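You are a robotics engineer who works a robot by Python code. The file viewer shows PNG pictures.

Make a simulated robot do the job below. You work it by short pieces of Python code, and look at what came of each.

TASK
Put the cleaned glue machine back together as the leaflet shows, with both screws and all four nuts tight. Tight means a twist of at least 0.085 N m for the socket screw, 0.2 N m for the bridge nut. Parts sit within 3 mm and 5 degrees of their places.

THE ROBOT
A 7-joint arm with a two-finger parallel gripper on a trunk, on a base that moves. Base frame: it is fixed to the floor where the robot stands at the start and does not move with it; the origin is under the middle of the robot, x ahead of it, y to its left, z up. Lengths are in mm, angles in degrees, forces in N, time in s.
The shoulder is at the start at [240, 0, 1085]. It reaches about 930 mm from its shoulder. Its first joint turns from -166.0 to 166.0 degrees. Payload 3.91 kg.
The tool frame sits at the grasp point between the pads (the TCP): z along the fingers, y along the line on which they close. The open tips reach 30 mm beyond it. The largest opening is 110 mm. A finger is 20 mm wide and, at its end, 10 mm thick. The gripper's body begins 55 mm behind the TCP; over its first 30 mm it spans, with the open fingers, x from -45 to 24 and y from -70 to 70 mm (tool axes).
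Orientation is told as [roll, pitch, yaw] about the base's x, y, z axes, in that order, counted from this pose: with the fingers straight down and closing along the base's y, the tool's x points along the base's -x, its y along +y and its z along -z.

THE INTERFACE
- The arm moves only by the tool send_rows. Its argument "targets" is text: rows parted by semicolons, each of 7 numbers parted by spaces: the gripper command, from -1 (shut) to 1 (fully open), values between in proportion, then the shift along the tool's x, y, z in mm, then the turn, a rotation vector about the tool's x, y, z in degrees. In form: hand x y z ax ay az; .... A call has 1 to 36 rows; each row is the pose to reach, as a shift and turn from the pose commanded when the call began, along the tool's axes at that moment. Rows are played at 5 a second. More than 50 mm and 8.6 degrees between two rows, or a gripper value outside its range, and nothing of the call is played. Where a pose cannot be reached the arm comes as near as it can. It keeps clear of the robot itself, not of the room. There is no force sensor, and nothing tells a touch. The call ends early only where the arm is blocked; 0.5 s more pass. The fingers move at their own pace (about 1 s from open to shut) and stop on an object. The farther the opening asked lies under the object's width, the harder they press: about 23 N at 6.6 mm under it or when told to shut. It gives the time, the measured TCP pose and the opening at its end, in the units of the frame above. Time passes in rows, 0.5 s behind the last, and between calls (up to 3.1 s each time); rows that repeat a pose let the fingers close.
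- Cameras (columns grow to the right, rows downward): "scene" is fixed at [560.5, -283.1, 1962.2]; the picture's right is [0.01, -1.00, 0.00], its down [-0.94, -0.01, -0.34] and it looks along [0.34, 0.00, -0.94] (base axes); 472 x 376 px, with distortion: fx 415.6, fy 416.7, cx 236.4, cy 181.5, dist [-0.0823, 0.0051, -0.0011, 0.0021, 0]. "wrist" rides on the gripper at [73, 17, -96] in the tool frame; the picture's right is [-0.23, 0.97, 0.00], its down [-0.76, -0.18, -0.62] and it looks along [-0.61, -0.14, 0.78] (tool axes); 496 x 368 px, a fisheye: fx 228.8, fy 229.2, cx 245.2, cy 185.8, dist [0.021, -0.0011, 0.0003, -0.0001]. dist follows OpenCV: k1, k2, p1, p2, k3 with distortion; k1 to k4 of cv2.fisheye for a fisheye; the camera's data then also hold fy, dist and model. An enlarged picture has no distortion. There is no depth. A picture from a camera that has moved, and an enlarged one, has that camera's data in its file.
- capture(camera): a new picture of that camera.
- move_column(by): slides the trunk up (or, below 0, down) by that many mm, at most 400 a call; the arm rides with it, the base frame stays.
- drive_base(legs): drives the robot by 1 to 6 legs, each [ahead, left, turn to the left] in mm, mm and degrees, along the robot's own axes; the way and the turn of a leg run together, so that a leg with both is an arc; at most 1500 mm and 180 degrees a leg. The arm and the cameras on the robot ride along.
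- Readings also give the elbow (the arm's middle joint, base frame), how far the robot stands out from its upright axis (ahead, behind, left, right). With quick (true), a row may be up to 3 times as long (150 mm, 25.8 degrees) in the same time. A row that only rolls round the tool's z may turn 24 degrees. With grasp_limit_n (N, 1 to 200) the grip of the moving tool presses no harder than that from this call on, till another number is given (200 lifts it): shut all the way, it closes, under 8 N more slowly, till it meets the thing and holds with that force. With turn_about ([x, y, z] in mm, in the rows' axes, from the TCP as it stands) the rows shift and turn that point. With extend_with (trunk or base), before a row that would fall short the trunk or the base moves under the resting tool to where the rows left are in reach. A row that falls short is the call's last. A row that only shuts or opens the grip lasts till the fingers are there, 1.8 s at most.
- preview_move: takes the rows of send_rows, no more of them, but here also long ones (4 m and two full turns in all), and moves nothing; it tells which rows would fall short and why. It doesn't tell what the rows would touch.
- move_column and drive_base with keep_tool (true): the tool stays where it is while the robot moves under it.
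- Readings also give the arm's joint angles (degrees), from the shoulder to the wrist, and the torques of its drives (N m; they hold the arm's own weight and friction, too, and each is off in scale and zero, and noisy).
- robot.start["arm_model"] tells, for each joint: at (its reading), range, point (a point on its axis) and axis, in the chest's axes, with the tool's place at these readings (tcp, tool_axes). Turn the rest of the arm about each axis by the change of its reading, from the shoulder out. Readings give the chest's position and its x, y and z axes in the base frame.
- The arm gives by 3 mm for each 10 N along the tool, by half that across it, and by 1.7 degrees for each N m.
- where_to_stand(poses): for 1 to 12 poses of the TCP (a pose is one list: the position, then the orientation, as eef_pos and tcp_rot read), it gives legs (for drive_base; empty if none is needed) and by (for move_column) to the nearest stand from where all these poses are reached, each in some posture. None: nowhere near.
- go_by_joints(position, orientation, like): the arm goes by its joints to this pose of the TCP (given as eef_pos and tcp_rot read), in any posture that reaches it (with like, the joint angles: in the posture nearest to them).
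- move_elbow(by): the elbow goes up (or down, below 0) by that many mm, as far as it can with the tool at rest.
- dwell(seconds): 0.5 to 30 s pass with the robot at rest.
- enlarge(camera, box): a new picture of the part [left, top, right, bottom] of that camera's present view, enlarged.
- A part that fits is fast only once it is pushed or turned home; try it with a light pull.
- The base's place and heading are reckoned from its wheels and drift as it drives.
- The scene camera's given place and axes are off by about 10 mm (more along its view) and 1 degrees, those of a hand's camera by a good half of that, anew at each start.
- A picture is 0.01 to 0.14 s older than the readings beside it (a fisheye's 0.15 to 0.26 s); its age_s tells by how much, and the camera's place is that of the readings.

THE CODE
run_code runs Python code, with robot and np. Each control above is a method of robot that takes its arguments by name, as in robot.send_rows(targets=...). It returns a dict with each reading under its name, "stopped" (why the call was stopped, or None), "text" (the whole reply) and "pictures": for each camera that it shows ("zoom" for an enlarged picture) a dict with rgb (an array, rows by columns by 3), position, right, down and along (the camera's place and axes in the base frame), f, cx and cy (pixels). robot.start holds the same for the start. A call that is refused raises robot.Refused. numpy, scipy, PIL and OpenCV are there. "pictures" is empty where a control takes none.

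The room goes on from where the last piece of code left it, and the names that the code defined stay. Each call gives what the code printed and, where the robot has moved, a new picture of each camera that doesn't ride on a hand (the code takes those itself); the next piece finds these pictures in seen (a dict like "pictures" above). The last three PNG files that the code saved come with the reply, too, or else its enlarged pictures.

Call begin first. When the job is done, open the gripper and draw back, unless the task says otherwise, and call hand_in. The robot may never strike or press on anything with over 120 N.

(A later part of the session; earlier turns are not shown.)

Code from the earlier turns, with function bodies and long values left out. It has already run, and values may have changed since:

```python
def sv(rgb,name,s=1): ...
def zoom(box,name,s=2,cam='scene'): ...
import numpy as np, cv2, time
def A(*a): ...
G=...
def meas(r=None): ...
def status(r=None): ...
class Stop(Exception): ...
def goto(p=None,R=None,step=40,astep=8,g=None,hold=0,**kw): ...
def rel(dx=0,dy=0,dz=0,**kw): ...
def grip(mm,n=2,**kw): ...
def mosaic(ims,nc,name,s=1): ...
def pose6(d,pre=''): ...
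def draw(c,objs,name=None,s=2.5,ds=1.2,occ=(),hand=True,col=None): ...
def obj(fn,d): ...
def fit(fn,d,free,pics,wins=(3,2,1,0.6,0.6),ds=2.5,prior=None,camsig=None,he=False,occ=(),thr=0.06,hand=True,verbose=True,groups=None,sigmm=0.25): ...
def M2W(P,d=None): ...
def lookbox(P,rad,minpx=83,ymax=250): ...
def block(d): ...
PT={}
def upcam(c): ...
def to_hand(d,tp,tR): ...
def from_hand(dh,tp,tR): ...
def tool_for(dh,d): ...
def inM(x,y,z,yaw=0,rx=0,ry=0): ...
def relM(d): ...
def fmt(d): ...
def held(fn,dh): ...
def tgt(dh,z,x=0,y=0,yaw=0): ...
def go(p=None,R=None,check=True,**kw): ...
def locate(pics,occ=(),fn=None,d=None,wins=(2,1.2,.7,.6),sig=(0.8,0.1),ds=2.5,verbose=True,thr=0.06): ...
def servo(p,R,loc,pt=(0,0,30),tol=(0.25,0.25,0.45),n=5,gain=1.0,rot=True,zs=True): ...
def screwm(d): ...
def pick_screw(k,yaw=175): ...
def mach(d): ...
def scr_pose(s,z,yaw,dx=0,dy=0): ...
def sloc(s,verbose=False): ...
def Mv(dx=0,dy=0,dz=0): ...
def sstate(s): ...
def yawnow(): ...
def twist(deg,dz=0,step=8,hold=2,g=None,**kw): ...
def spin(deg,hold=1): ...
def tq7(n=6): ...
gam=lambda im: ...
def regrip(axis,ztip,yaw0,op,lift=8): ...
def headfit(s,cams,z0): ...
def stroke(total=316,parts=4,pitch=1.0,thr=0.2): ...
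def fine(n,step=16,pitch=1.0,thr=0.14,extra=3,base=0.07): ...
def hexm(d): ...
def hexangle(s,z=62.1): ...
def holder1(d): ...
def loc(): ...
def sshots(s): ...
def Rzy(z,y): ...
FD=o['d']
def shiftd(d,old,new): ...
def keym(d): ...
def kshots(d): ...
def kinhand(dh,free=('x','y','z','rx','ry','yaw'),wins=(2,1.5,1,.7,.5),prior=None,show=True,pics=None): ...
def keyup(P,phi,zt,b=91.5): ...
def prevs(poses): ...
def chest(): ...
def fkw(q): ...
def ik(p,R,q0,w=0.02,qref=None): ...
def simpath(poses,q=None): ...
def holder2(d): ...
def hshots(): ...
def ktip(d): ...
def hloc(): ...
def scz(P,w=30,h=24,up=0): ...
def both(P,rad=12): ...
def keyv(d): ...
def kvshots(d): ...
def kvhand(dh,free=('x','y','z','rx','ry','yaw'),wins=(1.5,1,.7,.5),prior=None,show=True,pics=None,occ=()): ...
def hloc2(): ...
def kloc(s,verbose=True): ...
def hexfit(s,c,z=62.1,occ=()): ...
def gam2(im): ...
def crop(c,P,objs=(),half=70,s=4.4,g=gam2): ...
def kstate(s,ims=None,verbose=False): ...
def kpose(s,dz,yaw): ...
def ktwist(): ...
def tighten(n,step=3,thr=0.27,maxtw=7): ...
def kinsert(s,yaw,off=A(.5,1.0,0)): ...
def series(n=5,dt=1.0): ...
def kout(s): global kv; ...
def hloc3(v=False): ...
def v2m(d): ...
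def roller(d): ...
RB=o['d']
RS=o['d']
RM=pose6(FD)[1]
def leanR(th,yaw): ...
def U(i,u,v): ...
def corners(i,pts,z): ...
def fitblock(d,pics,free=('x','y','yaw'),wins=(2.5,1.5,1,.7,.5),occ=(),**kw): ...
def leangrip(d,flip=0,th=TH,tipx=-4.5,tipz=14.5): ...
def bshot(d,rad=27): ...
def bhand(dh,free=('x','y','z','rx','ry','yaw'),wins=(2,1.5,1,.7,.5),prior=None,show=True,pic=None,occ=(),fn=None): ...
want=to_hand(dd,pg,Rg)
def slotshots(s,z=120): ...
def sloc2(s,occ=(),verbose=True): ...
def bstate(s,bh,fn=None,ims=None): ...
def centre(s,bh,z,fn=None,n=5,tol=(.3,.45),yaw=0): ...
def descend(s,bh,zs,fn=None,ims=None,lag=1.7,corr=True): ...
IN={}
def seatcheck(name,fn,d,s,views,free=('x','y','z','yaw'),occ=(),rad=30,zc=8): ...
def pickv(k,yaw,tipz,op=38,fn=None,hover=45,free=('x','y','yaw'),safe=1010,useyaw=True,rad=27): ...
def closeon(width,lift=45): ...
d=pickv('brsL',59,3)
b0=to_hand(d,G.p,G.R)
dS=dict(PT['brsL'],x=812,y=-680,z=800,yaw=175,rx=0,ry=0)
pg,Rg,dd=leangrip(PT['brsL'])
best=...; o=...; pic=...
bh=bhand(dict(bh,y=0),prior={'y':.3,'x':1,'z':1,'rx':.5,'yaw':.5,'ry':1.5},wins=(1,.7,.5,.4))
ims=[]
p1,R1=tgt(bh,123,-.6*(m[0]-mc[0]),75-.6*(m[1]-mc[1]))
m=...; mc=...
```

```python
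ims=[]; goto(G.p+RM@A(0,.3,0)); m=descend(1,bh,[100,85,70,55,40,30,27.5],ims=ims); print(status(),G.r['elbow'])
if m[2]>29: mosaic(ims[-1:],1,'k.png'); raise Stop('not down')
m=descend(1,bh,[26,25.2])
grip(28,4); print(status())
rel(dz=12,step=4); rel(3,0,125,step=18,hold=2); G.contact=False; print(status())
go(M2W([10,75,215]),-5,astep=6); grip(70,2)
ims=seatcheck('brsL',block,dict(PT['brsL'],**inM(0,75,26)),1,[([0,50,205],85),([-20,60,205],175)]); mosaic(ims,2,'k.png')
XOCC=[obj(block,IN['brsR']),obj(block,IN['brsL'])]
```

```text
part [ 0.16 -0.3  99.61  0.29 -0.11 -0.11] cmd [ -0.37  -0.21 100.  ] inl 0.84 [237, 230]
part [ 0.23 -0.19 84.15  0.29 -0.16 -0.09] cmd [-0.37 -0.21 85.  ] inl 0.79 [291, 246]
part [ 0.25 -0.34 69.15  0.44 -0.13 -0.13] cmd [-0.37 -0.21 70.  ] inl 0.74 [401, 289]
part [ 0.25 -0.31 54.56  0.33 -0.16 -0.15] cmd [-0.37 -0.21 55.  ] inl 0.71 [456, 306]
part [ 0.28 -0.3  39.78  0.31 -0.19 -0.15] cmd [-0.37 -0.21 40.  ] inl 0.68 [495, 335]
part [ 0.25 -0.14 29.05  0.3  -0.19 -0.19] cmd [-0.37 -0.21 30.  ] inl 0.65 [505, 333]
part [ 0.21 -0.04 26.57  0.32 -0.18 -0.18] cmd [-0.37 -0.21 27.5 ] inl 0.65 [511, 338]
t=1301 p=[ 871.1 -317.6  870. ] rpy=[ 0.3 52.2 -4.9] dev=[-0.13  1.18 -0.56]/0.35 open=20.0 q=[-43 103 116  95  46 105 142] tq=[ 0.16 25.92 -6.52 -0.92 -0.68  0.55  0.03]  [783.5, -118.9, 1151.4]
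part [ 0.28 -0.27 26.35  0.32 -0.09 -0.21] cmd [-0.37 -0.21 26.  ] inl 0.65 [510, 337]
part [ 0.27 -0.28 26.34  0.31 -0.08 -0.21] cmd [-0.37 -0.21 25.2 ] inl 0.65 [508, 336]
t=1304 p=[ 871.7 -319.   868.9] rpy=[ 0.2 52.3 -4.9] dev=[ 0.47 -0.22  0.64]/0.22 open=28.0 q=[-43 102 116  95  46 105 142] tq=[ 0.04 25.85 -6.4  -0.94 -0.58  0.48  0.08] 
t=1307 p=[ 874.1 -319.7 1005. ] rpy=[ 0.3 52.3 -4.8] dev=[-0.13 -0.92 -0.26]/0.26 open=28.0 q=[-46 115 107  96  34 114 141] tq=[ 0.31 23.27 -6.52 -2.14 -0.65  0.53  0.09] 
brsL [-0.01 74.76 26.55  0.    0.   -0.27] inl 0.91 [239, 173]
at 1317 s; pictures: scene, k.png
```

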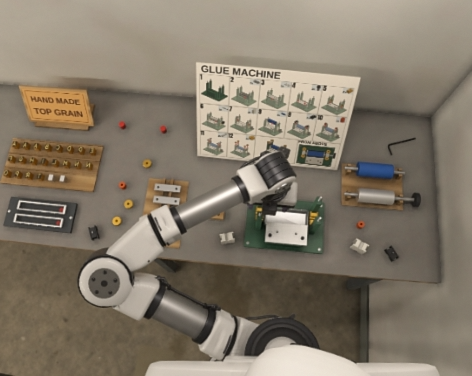

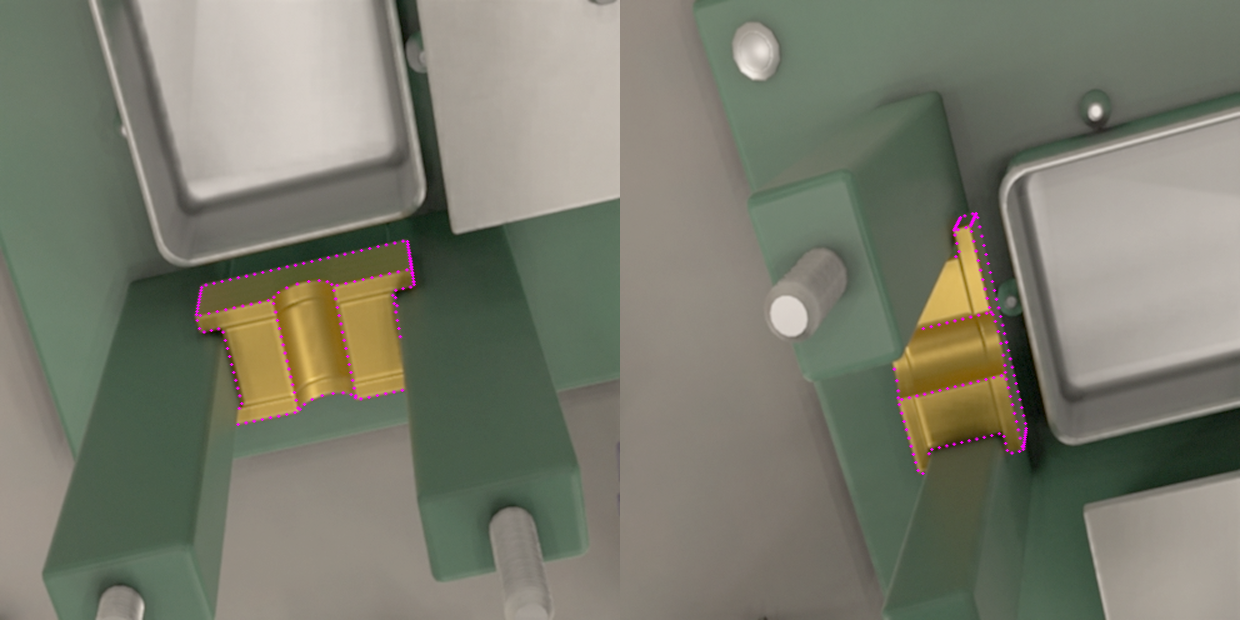

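```python
RS.update(L=100.2,R=20.05,r=5.05,s1=88.2,s0=112.7,Rk=20.7,tk=11.6,z=828.4); RB.update(L=100.1,R=21,r=5.05,s1=88.3,s0=88.3,z=828.4)
go(M2W([0,0,230]),85,step=30); go([RS['x'],RS['y'],1000],-5,step=30); grip(110,3)
go([RS['x'],RS['y'],900],RS['yaw'],step=25); print(status())
def rshots(d):
    t,R=pose6(d); return [lookbox([t+R@A(0,d['s1'],0),t+R@A(0,-40,0),t+A(0,0,20)],14),lookbox([t+R@A(0,40,0),t+R@A(0,-d['s0']-d.get('tk',0),0),t+A(0,0,20)],14)]
pics=rshots(RS); o=fit(roller,RS,['x','y','yaw'],pics,wins=(2.5,1.5,1,.7),ds=1.5,occ=[obj(roller,RB)]); RS=o['d']
go([RS['x'],RS['y'],RS['z']+7.5+30],RS['yaw'],step=7); print(status())
def rhand(dh,free=('x','y','z','rx','yaw'),prior=None,wins=(1.5,1,.7,.5),occ=(),show=True):
    pics=rshots(from_hand(dh,G.p,G.R)); o=fit(roller,dh,list(free),[upcam(c) for c in pics],wins=wins,ds=1.2,thr=.04,sigmm=.18,prior=prior,occ=occ)
    G.ims=[draw(dict(c,rgb=gam(c['rgb'])),[obj(roller,o['d'])],None,1.25,ds=1.5,occ=occ) for c in o['cams']]
    if show: mosaic(G.ims,2,'k.png')
    return o['d']
rh=rhand(to_hand(RS,G.p,G.R),('x','y','z')); print(tq7(1),np.mean([robot.dwell(seconds=.5)['joint torques'] for i in range(6)],0))
zoom([330,120,450,230],'z.png',2)
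```

```text
t=1326 p=[ 910.  -647.4  897.4] rpy=[ 0.  -0.3 -5.1] dev=[-0.39 -0.16 -2.56]/0.34 open=110.0 q=[-14  90  88 102  90  92  97] tq=[-0.25 24.35 -7.85 -0.11  0.   -0.01  0.09] 
x=910.61(0.04) y=-647.44(0.06) yaw=-4.85(0.03) | med 0.17 inl 0.67 n [170, 203]
t=1328 p=[ 911.3 -646.7  866.4] rpy=[ 0.  -0.3 -5.1] dev=[0.67 0.75 0.46]/0.37 open=110.0 q=[-14  88  91 102  92  90  97] tq=[-0.21 24.19 -7.91  0.02  0.04 -0.01  0.11] 
x=-0.55(0.05) y=-0.79(0.04) z=-35.58(0.07) | med 0.15 inl 0.73 n [140, 196]
(np.float64(0.07), np.float64(0.0)) [ 0.02 24.43 -7.85  0.07 -0.01  0.01  0.09]
at 1332 s; pictures: scene, k.png, z.png
```

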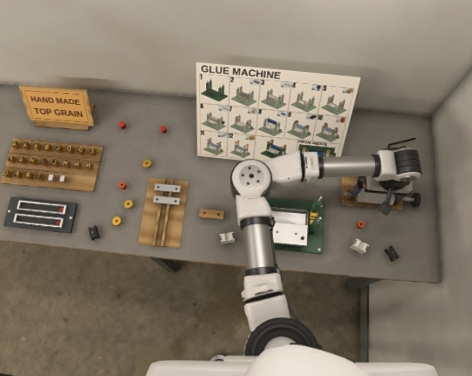

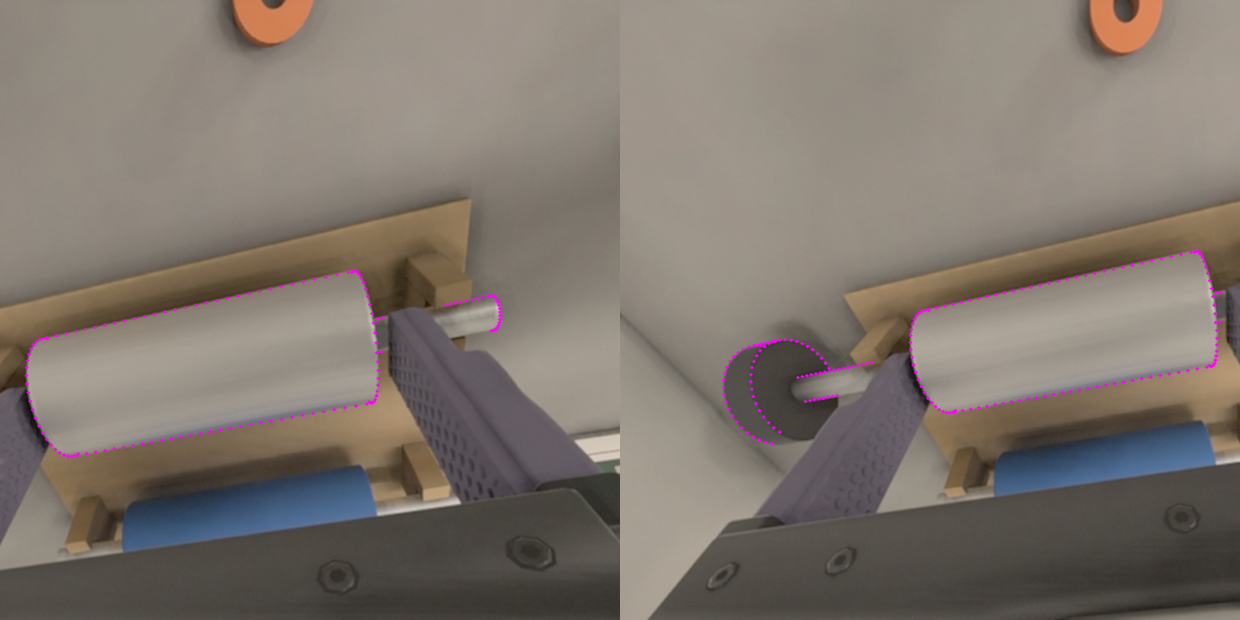

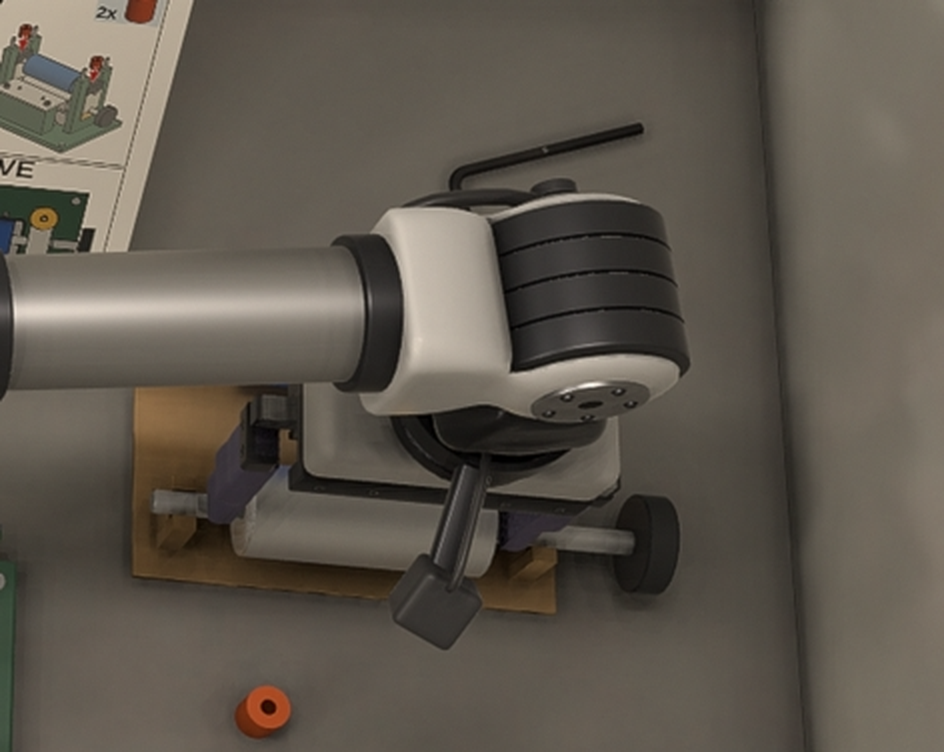

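```python
rel(-.4,-.5,1.2,hold=2); G.contact=True
grip(104,3); grip(0,5); print(status())
rh=rhand(dict(rh,y=0,z=-36.8),('x','y','z','rx','yaw'),show=False)
rel(dz=5,step=1.2,hold=2); print(status()); rh=rhand(rh,show=False)
print(np.mean([robot.dwell(seconds=.5)['joint torques'] for i in range(8)],0)); rh=rhand(rh)
```

```text
t=1335 p=[ 910.8 -647.7  867.4] rpy=[ 0.  -0.1 -4.8] dev=[0.57 0.25 0.26]/0.11 open=99.7 q=[-14  89  90 102  92  90  97] tq=[ 0.05 24.75 -8.06 -0.08  0.1   0.04  0.15] 
x=-0.72(0.06) y=-0.20(0.06) z=-36.56(0.12) rx=0.04(0.08) yaw=0.20(0.05) | med 0.10 inl 0.83 n [121, 186]
t=1337 p=[ 909.8 -648.3  869. ] rpy=[ 0.1 -0.2 -4.9] dev=[-0.43 -0.35 -3.14]/0.22 open=99.7 q=[-14  89  90 102  91  90  97] tq=[ 0.31 25.92 -9.54 -0.47  0.03 -0.07  0.09] 
x=-0.66(0.06) y=-0.19(0.06) z=-36.62(0.11) rx=-0.01(0.08) yaw=0.17(0.04) | med 0.10 inl 0.85 n [123, 186]
[ 0.05 26.39 -9.31  0.05 -0.02 -0.04  0.07]
x=-0.67(0.06) y=-0.20(0.06) z=-36.63(0.11) rx=-0.01(0.08) yaw=0.17(0.04) | med 0.11 inl 0.86 n [125, 185]
at 1341 s; pictures: scene, k.png
```

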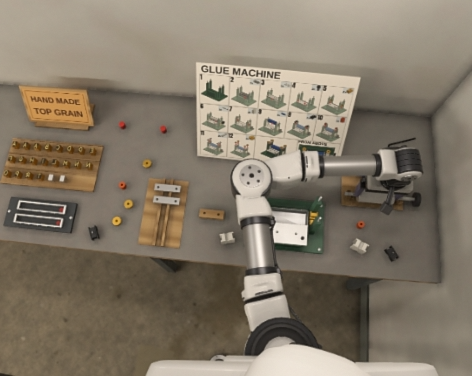

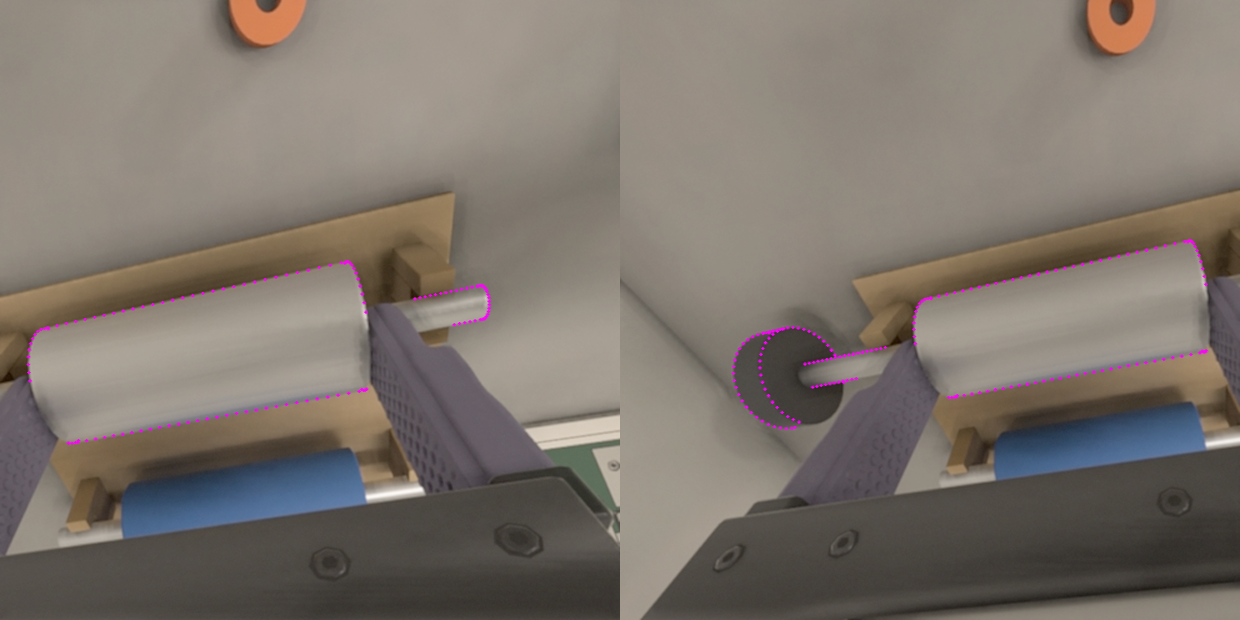

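```python
rel(dz=8,step=2,hold=2); print(status()); rh=rhand(rh,show=False); G.r=robot.dwell(seconds=4); rh2=rhand(rh,show=False)
if abs(rh2['z']-rh['z'])>.15 or rh2['z']<-37.5: raise Stop('slipping')
rel(dz=20,step=5); goto(A(G.p[0],G.p[1],1035),step=12,hold=1)
p1,R1=tgt(rh,188); goto(p1,R1,step=15,hold=3); print(status()); rh=rhand(rh,show=False)
def wshots(): return [lookbox(M2W([[-37,s*75,145],[37,s*75,145],[0,s*75,42],[-82,s*50,62],[-82,s*5,62]]),8) for s in (1,-1)]
def rstate(rh,ims=None):
    tp,tR,cams=locate(wshots(),fn=mach,occ=[held(roller,rh)]+XOCC,verbose=False,ds=2,sig=(1.2,.12),wins=(3,2,1.2,.7,.6)); m=relM(from_hand(rh,tp,tR)); mc=relM(from_hand(rh,G.p,G.R))
    print('part',m,'cmd',mc[:3],'inl %.2f'%G.fit['inl'],G.fit['n'])
    if ims is not None: ims+=[draw(dict(c,rgb=gam(c['rgb'])),[obj(mach,FD),obj(roller,from_hand(rh,tp,tR))],None,1.25,ds=2,occ=XOCC) for c in cams]
    return m,mc
ims=[]; goto(*tgt(rh,160),step=8,hold=3); m,mc=rstate(rh,ims); mosaic(ims,2,'k.png')
```

```text
t=1342 p=[ 911.2 -648.1  880. ] rpy=[ 0.1 -0.2 -4.9] dev=[ 0.97 -0.15 -0.14]/0.22 open=99.7 q=[-14  90  89 102  90  91  97] tq=[ 0.26 26.92 -9.37 -0.18 -0.04  0.    0.05] 
x=-0.63(0.06) y=-0.18(0.06) z=-36.68(0.11) rx=-0.04(0.07) yaw=0.14(0.04) | med 0.10 inl 0.85 n [129, 187]
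x=-0.63(0.06) y=-0.19(0.06) z=-36.68(0.10) rx=-0.03(0.07) yaw=0.14(0.04) | med 0.10 inl 0.86 n [129, 187]
t=1354 p=[ 847.2 -391.2 1034.1] rpy=[ 0.1 -0.2 -4.9] dev=[ 0.22  0.67 -0.35]/0.26 open=99.7 q=[-59 103  69 128  67  98 112] tq=[-0.07 18.42 -7.5  -2.61  0.01 -0.04  0.  ] 
x=-0.96(0.09) y=-0.25(0.08) z=-35.95(0.18) rx=0.39(0.12) yaw=0.34(0.06) | med 0.07 inl 0.78 n [130, 186]
part [  0.15  -0.91 159.35   0.11  -0.21  -0.14] cmd [  0.   0. 160.] inl 0.63 [366, 331]
at 1356 s; pictures: scene, k.png
```

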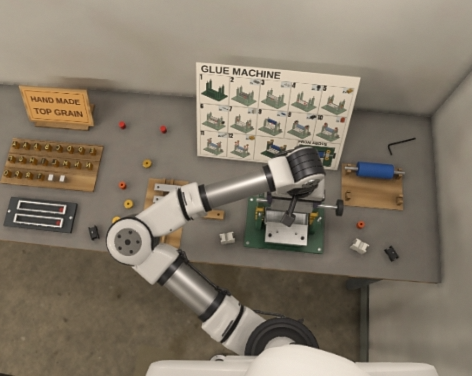

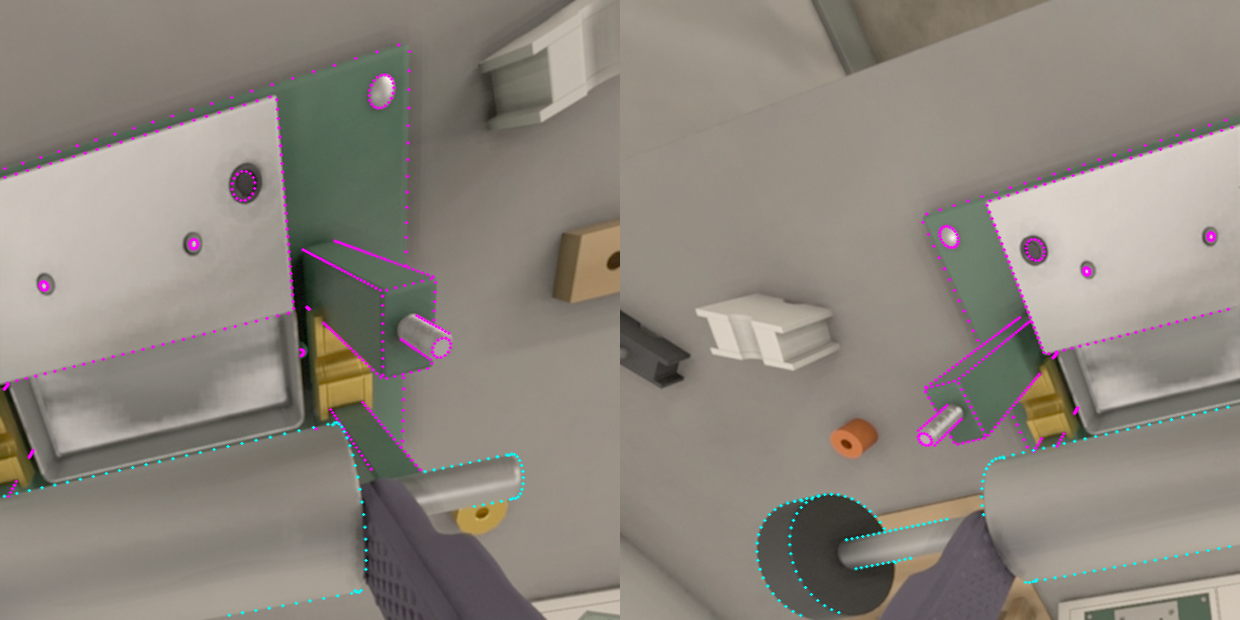

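```python
rh.update(x=-.72,y=-.2,z=-36.5,rx=.05,yaw=.2)
def rgo(z,off,step=6): 
    p,R=tgt(rh,z,off[0],off[1]); goto(p,R,step=step,hold=3)
offs=[]; off=A(0,0)
for z in (130,100,75,55):
    rgo(z,off); ims=[]; m,mc=rstate(rh,ims); offs.append((m-np.r_[mc[:3],0,0,0])[:3]); off=-np.mean(offs,0)[:2]
    if m[2]-mc[2]>2: raise Stop('blocked')
print(off,status()); G.contact=True
rgo(49,off,step=2); ims=[]; m,mc=rstate(rh,ims); mosaic(ims,2,'k.png',1.5); zoom([240,150,360,260],'z.png',2)
```

```text
part [  1.39  -0.51 130.15  -0.17  -0.22  -0.18] cmd [  0.   0. 130.] inl 0.67 [341, 359]
part [-0.4  -0.29 99.85  0.01 -0.15  0.12] cmd [ -1.39   0.51 100.  ] inl 0.70 [322, 433]
part [-0.55 -0.12 74.4   0.   -0.23  0.04] cmd [-1.19  0.65 75.  ] inl 0.68 [279, 413]
part [ 0.45  0.41 54.78 -0.   -0.17  0.04] cmd [-1.01  0.69 55.  ] inl 0.71 [322, 395]
[-1.12  0.59] t=1363 p=[ 847.3 -391.4  899.6] rpy=[-0.1 -0.1 -5. ] dev=[ 1.17 -0.38 -1.67]/0.16 open=99.7 q=[-59  95  88 134  85  88 110] tq=[-0.13 19.88 -7.94 -0.97 -0.14 -0.03  0.07] 
part [ 0.09  0.45 48.36  0.01 -0.21  0.05] cmd [-1.12  0.59 49.  ] inl 0.68 [326, 385]
at 1364 s; pictures: scene, k.png, z.png
```

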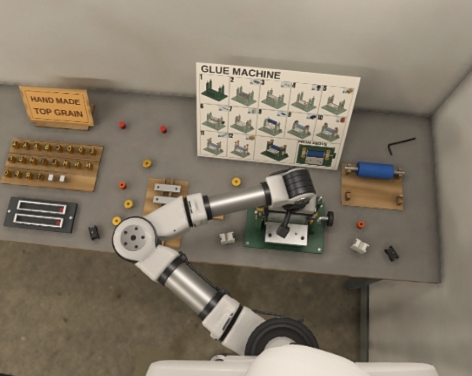

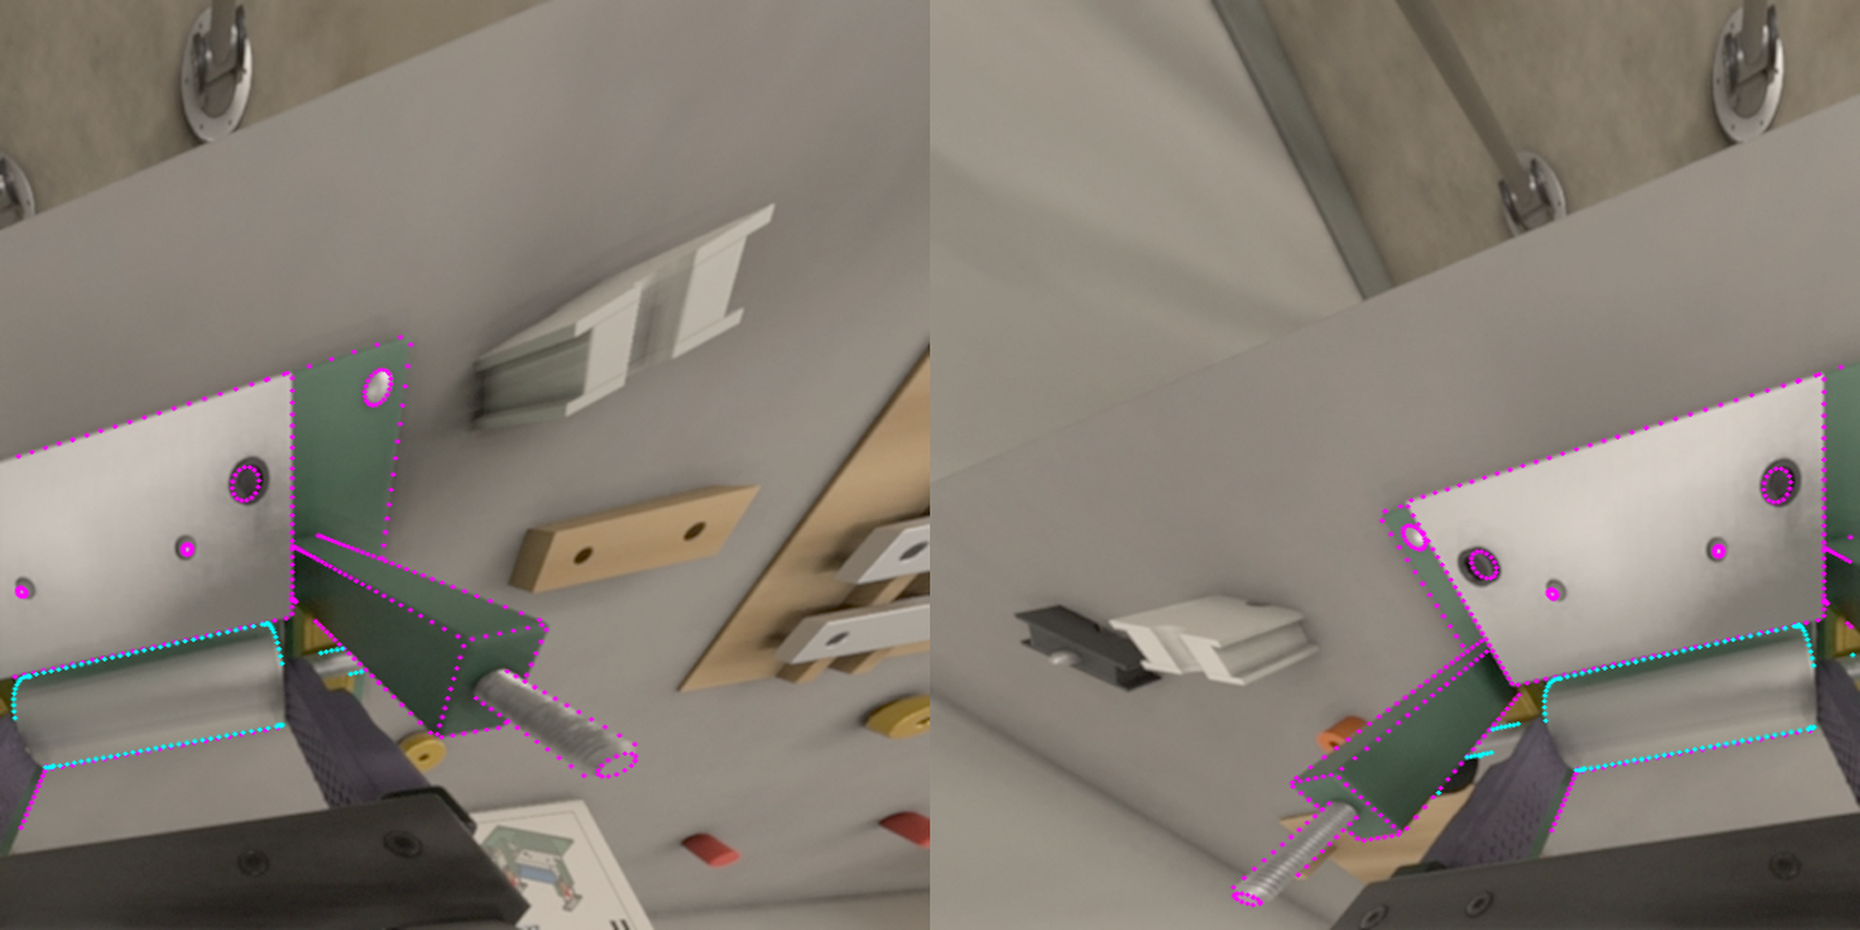

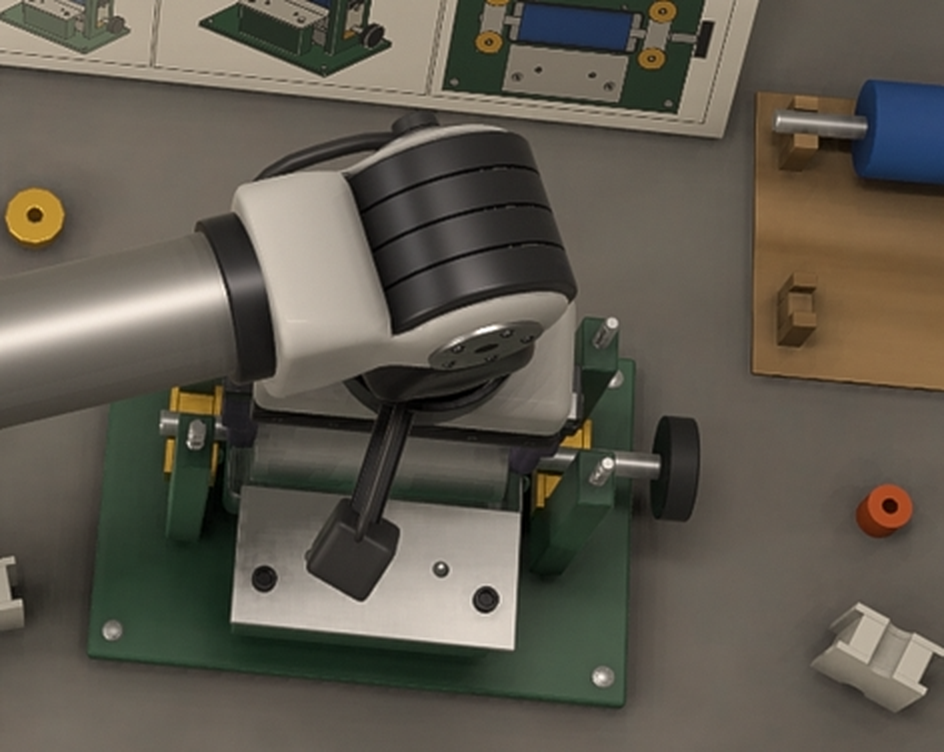

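```python
off=A(-1.15,.3)
for z in (45,42.5,41,40):
    rgo(z,off,step=1.3); m,mc=rstate(rh)
    if m[2]-mc[2]>1.0: break
if m[2]>43.2: raise Stop('not seated')
grip(107,5); print(status())
rel(dz=18,step=4); rel(dz=110,step=18,hold=3); G.contact=False; go(G.p+A(-10,0,10)); 
def rcheck(name,d,views):
    cams=[]
    for p,y in views:
        if p is not None: go(M2W(p),y)
        tp,tR,cs=locate(wshots(),fn=mach,occ=[obj(roller,d)]+XOCC,verbose=False); cams+=cs
    o=fit(roller,d,['x','y','z','yaw','rx'],cams,wins=(1.5,1,.7,.5),ds=1.2,thr=.04,sigmm=.18,occ=[obj(mach,FD)]+XOCC,verbose=False)
    print(name,relM(o['d']),'inl %.2f'%o['inl'],o['n']); IN[name]=o['d']
    return [draw(dict(c,rgb=gam(c['rgb'])),[obj(roller,o['d'])],None,1.25,ds=1.5,occ=[obj(mach,FD)]+XOCC) for c in cams]
ims=rcheck('steel',dict(RS,**inM(0,0,42)),[([20,0,205],-5),([0,0,205],85),([-20,0,205],175)]); mosaic(ims,3,'k.png')
```

```text
part [-0.56 -0.38 45.6   0.07 -0.21  0.09] cmd [-1.15  0.3  45.  ] inl 0.74 [318, 380]
part [-0.03  0.35 42.84 -0.   -0.28  0.06] cmd [-1.15  0.3  42.5 ] inl 0.71 [308, 358]
part [-0.26 -0.36 41.84  0.07 -0.26  0.07] cmd [-1.15  0.3  41.  ] inl 0.70 [314, 350]
part [-0.28 -0.37 41.83  0.06 -0.25  0.06] cmd [-1.15  0.3  40.  ] inl 0.70 [311, 352]
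t=1370 p=[ 846.2 -392.   886.7] rpy=[ 0.  -0.2 -5. ] dev=[ 0.25 -0.6   0.43]/0.23 open=106.6 q=[-59  94  90 134  87  87 110] tq=[-0.22 18.47 -6.77 -0.35  0.01 -0.01  0.06] 
steel [-0.39 -0.27 41.16 -0.19  0.   -0.08] inl 0.58 [106, 152, 113, 259, 139, 188]
at 1382 s; pictures: scene, k.png
```

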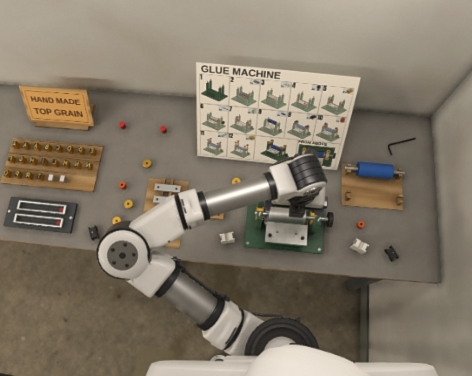

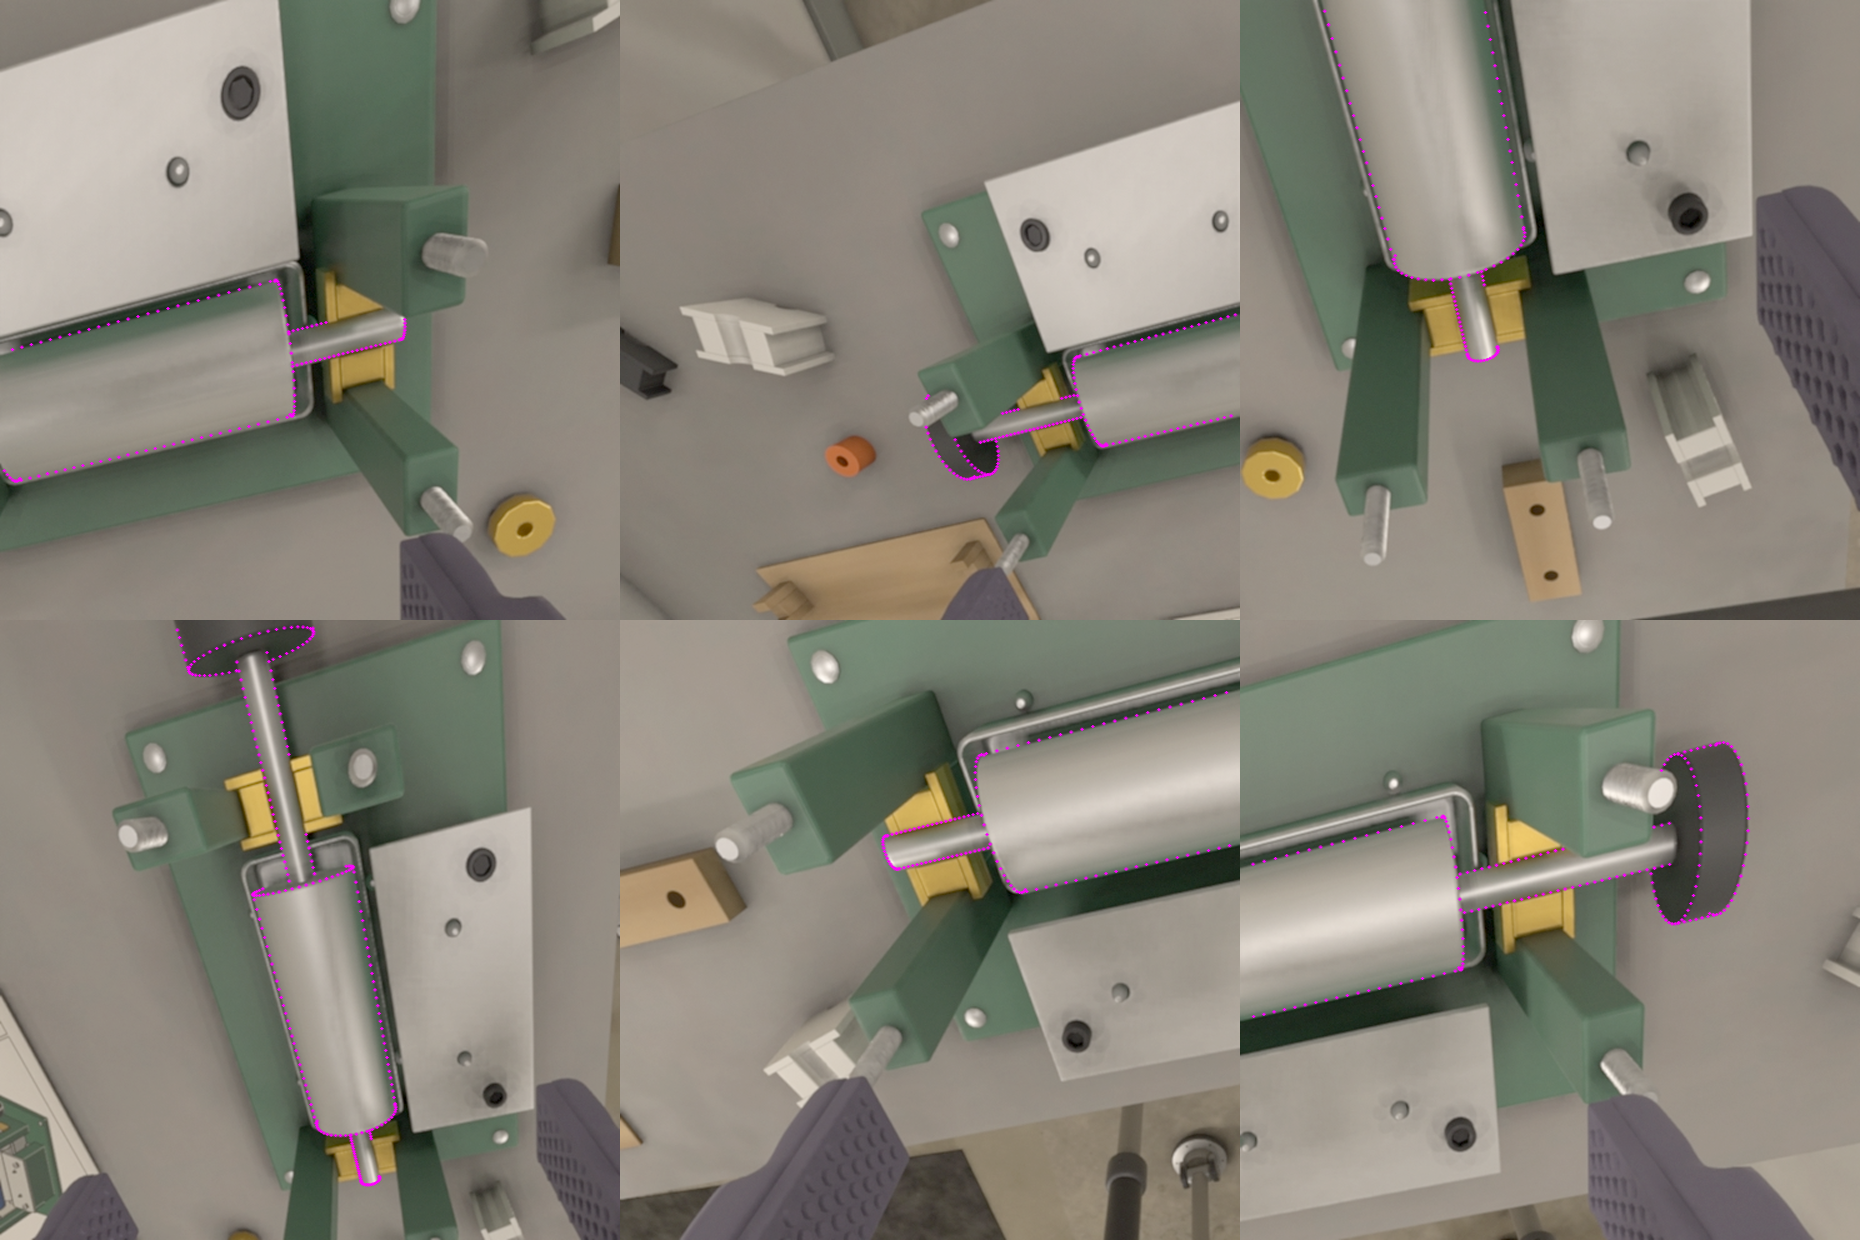

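```python
XOCC.append(obj(roller,IN['steel']))
for k in ('whtL','whtR'): PT[k].update(z=800,h=41.9)
go(M2W([-30,100,225]),100,step=30)
d=pickv('whtL',100,28,rad=34); b0=to_hand(d,G.p,G.R); closeon(20.3)
bh=bhand(dict(b0,y=0),prior={'y':.3,'x':1,'z':1,'rx':.5,'yaw':.5,'ry':1},wins=(1.5,1,.7,.5),show=False,pic=bshot(from_hand(b0,G.p,G.R),34)); ims=[G.im0,G.im]
go(A(G.p[0],G.p[1],1050),step=30); go(*tgt(bh,175,0,75),step=30); go(*tgt(bh,150,0,75),step=12); print(status())
m,mc=bstate(1,bh,ims=ims); mosaic(ims,3,'k.png')
```

```text
x=788.83(0.02) y=-228.72(0.04) yaw=100.77(0.08) | med 0.04 inl 0.93 n [396]
t=1394 p=[ 788.7 -228.4  858.1] rpy=[  0.3  -0.4 100.6] dev=[-0.13  0.3   0.09]/0.53 open=20.0 q=[-92  92  95 141  92  86  30] tq=[-0.01 17.54 -6.34  0.18  0.    0.01  0.08] 
x=0.18(0.11) y=-0.36(0.07) z=-57.64(0.20) rx=-0.47(0.10) ry=0.16(0.13) yaw=0.20(0.14) | med 0.04 inl 0.99 n [271]
t=1402 p=[ 853.8 -317.7 1017.4] rpy=[ 0.4 -0.4 -5. ] dev=[ 1.35 -0.38 -0.  ]/0.28 open=20.0 q=[-71 103  72 129  69  96 124] tq=[ 0.03 18.1  -6.88 -1.8  -0.09  0.05  0.09] 
part [  1.17  -0.54 148.87  -0.01  -0.26   0.05] cmd [  0.02   0.   149.99] inl 0.68 [203, 423]
at 1402 s; pictures: scene, k.png
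```

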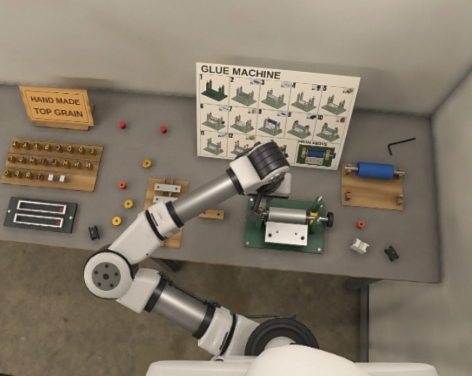

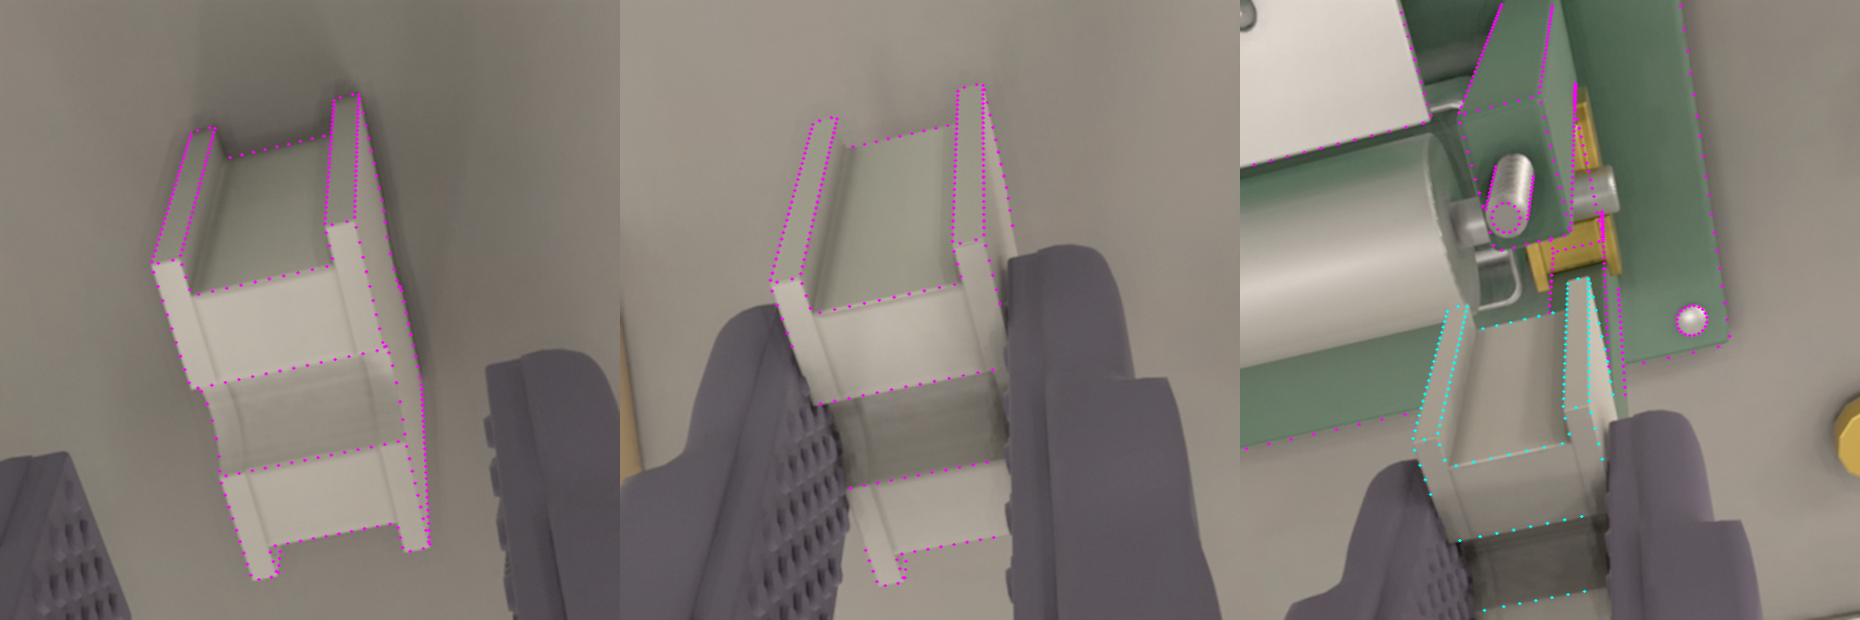

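```python
def feed(s,bh,m,mc,zs,ims):
    p1,R1=tgt(bh,123,-.8*(m[0]-mc[0]),s*75-.8*(m[1]-mc[1])); goto(p1,R1,step=7,hold=3); G.contact=True
    for attempt in range(4):
        centre(s,bh,122.3); ok=True
        for dz in (-2.2,-2,-2.5,-5):
            rel(dz=dz,step=1.2,hold=3); m,mc=bstate(s,bh)
            if m[2]-mc[2]>1.5 and m[2]>117: print('blocked at the mouth'); ok=False; break
        if ok: break
        goto(G.p+A(0,0,122.5-mc[2]),step=2,hold=3)
    else: raise Stop('cannot enter')
    return descend(s,bh,zs,ims=ims)
ims=[]; m=feed(1,bh,m,mc,[95,75,58,48,44.5,42.5,41.3],ims); print(status())
bh2=bhand(bh,('x','z','ry'),show=False,wins=(1,.7,.5),occ=[obj(mach,to_hand(FD,*meas()))]); mosaic([ims[0],ims[-1],G.im],3,'k.png')
```

```text
part [ -0.34  -0.06 121.73  -0.01  -0.28   0.05] cmd [ -0.92   0.43 123.  ] inl 0.71 [189, 438]
part [ -0.28  -0.14 121.97  -0.02  -0.27   0.04] cmd [ -0.67   0.48 123.28] inl 0.70 [194, 441]
part [ -0.29  -0.15 120.81  -0.04  -0.29   0.04] cmd [ -0.67   0.48 121.08] inl 0.70 [192, 430]
part [ -0.29   0.39 119.16  -0.03  -0.29   0.05] cmd [ -0.67   0.48 119.08] inl 0.70 [198, 431]
part [ -0.09   0.38 116.22  -0.09   0.11   0.08] cmd [ -0.67   0.48 116.58] inl 0.73 [194, 423]
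part [ -0.11  -0.36 111.48  -0.05   0.13   0.07] cmd [ -0.67   0.48 111.58] inl 0.72 [187, 423]
part [-0.01 -0.26 94.59 -0.12  0.11  0.07] cmd [-0.67  0.48 95.  ] inl 0.73 [190, 444]
part [ 0.13  0.46 75.09 -0.14  0.1   0.11] cmd [-0.67  0.48 75.  ] inl 0.72 [182, 472]
part [ 0.22  0.46 57.75 -0.12  0.09  0.09] cmd [-0.67  0.48 58.  ] inl 0.74 [166, 495]
part [ 0.03  0.43 47.87 -0.15  0.08  0.1 ] cmd [-0.67  0.48 48.  ] inl 0.71 [170, 516]
part [ 0.25  0.44 44.65 -0.14  0.06  0.09] cmd [-0.67  0.48 44.5 ] inl 0.72 [171, 519]
part [ 0.14  0.48 42.7  -0.09  0.12  0.1 ] cmd [-0.67  0.48 42.5 ] inl 0.71 [168, 521]
part [ 0.17  0.5  42.73 -0.1  -0.03  0.1 ] cmd [-0.67  0.48 41.3 ] inl 0.71 [167, 520]
t=1420 p=[ 852.1 -316.9  910.3] rpy=[ 0.3 -0.2 -5. ] dev=[ 0.29 -0.11  1.58]/0.22 open=20.0 q=[-71  96  87 133  84  88 123] tq=[-0.1  18.13 -6.   -0.57  0.02 -0.01  0.08] 
x=0.14(0.17) z=-57.97(0.22) ry=0.54(0.25) | med 0.06 inl 0.95 n [125]
at 1420 s; pictures: scene, k.png
```

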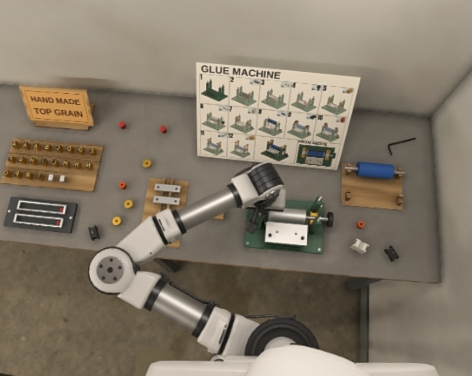

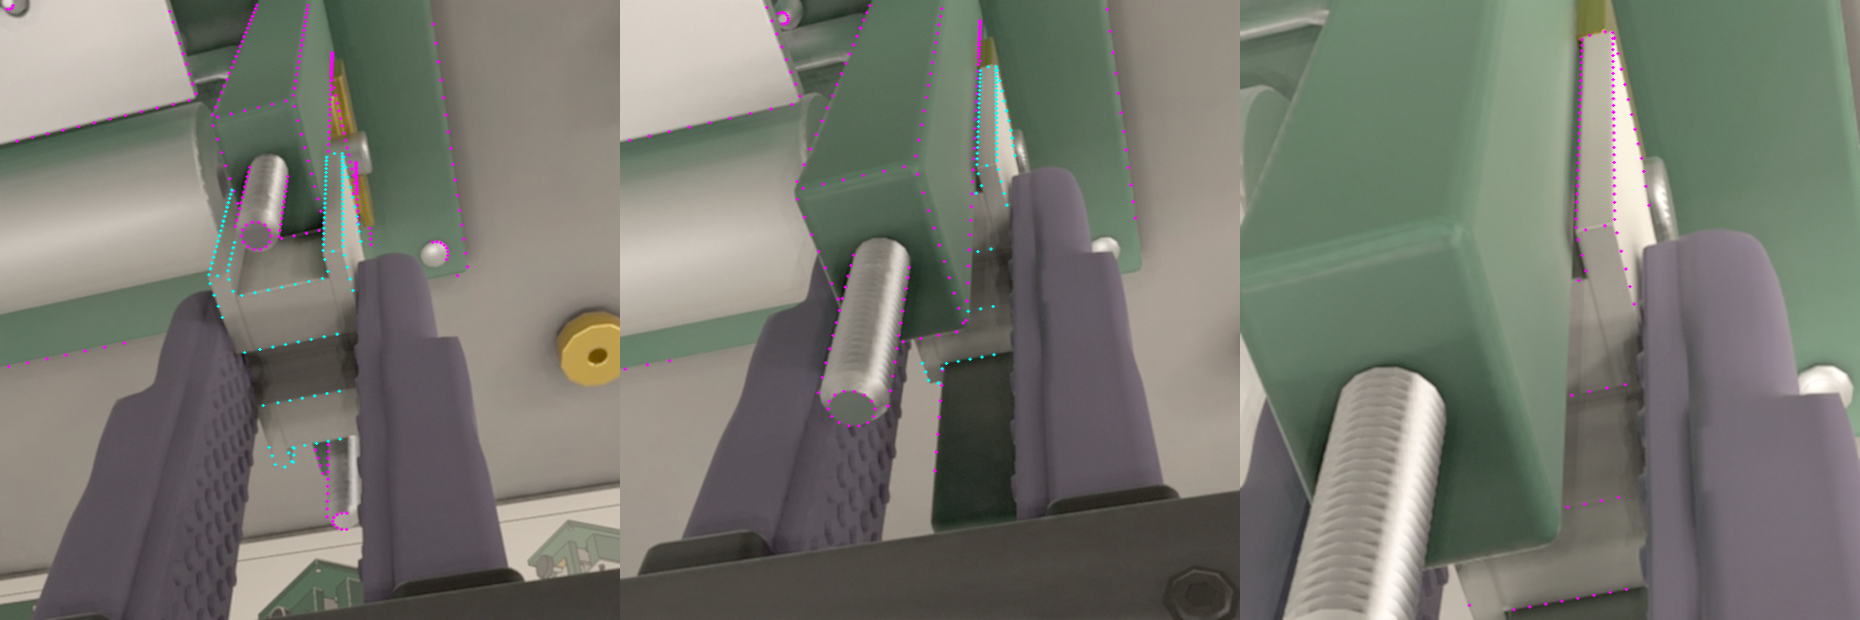

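```python
def release(op=28,up=110):
    grip(op,4); rel(dz=16,step=4); rel(dz=up-16,step=20,hold=2); G.contact=False
release(up=105); grip(60,2)
ims=seatcheck('whtL',block,dict(PT['whtL'],**inM(0,75,42.2)),1,[([0,50,205],85)],zc=25,rad=36); XOCC.append(obj(block,IN['whtL']))
go(M2W([-30,-100,225]),60,step=30)
d=pickv('whtR',60,28,rad=34); b0=to_hand(d,G.p,G.R); closeon(20.3)
bh=bhand(dict(b0,y=0),prior={'y':.3,'x':1,'z':1,'rx':.5,'yaw':.5,'ry':1},wins=(1.5,1,.7,.5),show=False,pic=bshot(from_hand(b0,G.p,G.R),34)); ims+=[G.im]
go(A(G.p[0],G.p[1],1050),step=30); go(*tgt(bh,175,0,-75),step=30); go(*tgt(bh,150,0,-75),step=12); print(status())
m,mc=bstate(-1,bh,ims=ims); mosaic(ims,3,'k.png')
```

```text
whtL [-0.03 75.46 42.38  0.    0.   -0.12] inl 0.98 [295]
x=768.33(0.03) y=-593.07(0.03) yaw=60.43(0.08) | med 0.04 inl 0.96 n [394]
t=1440 p=[ 768.1 -594.6  858.7] rpy=[-0.1  0.  60.3] dev=[-0.22 -1.47  0.67]/0.16 open=20.1 q=[-21 100  98 130  88  77  11] tq=[ 0.02 19.03 -6.7  -0.32 -0.05  0.03  0.08] 
x=-0.54(0.09) y=-0.01(0.07) z=-58.05(0.19) rx=0.29(0.10) ry=0.24(0.11) yaw=-0.00(0.14) | med 0.02 inl 0.98 n [267]
t=1447 p=[ 841.1 -466.3 1017.9] rpy=[-0.1 -0.2 -4.8] dev=[0.83 0.13 0.08]/0.23 open=20.1 q=[-46 101  72 127  70  97 100] tq=[ 0.13 18.25 -6.54 -1.38  0.1  -0.05  0.1 ] 
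part [  1.29  -0.29 149.55   0.11   0.05   0.03] cmd [  0.06  -0.01 150.  ] inl 0.65 [178, 325]
at 1447 s; pictures: scene, k.png
```

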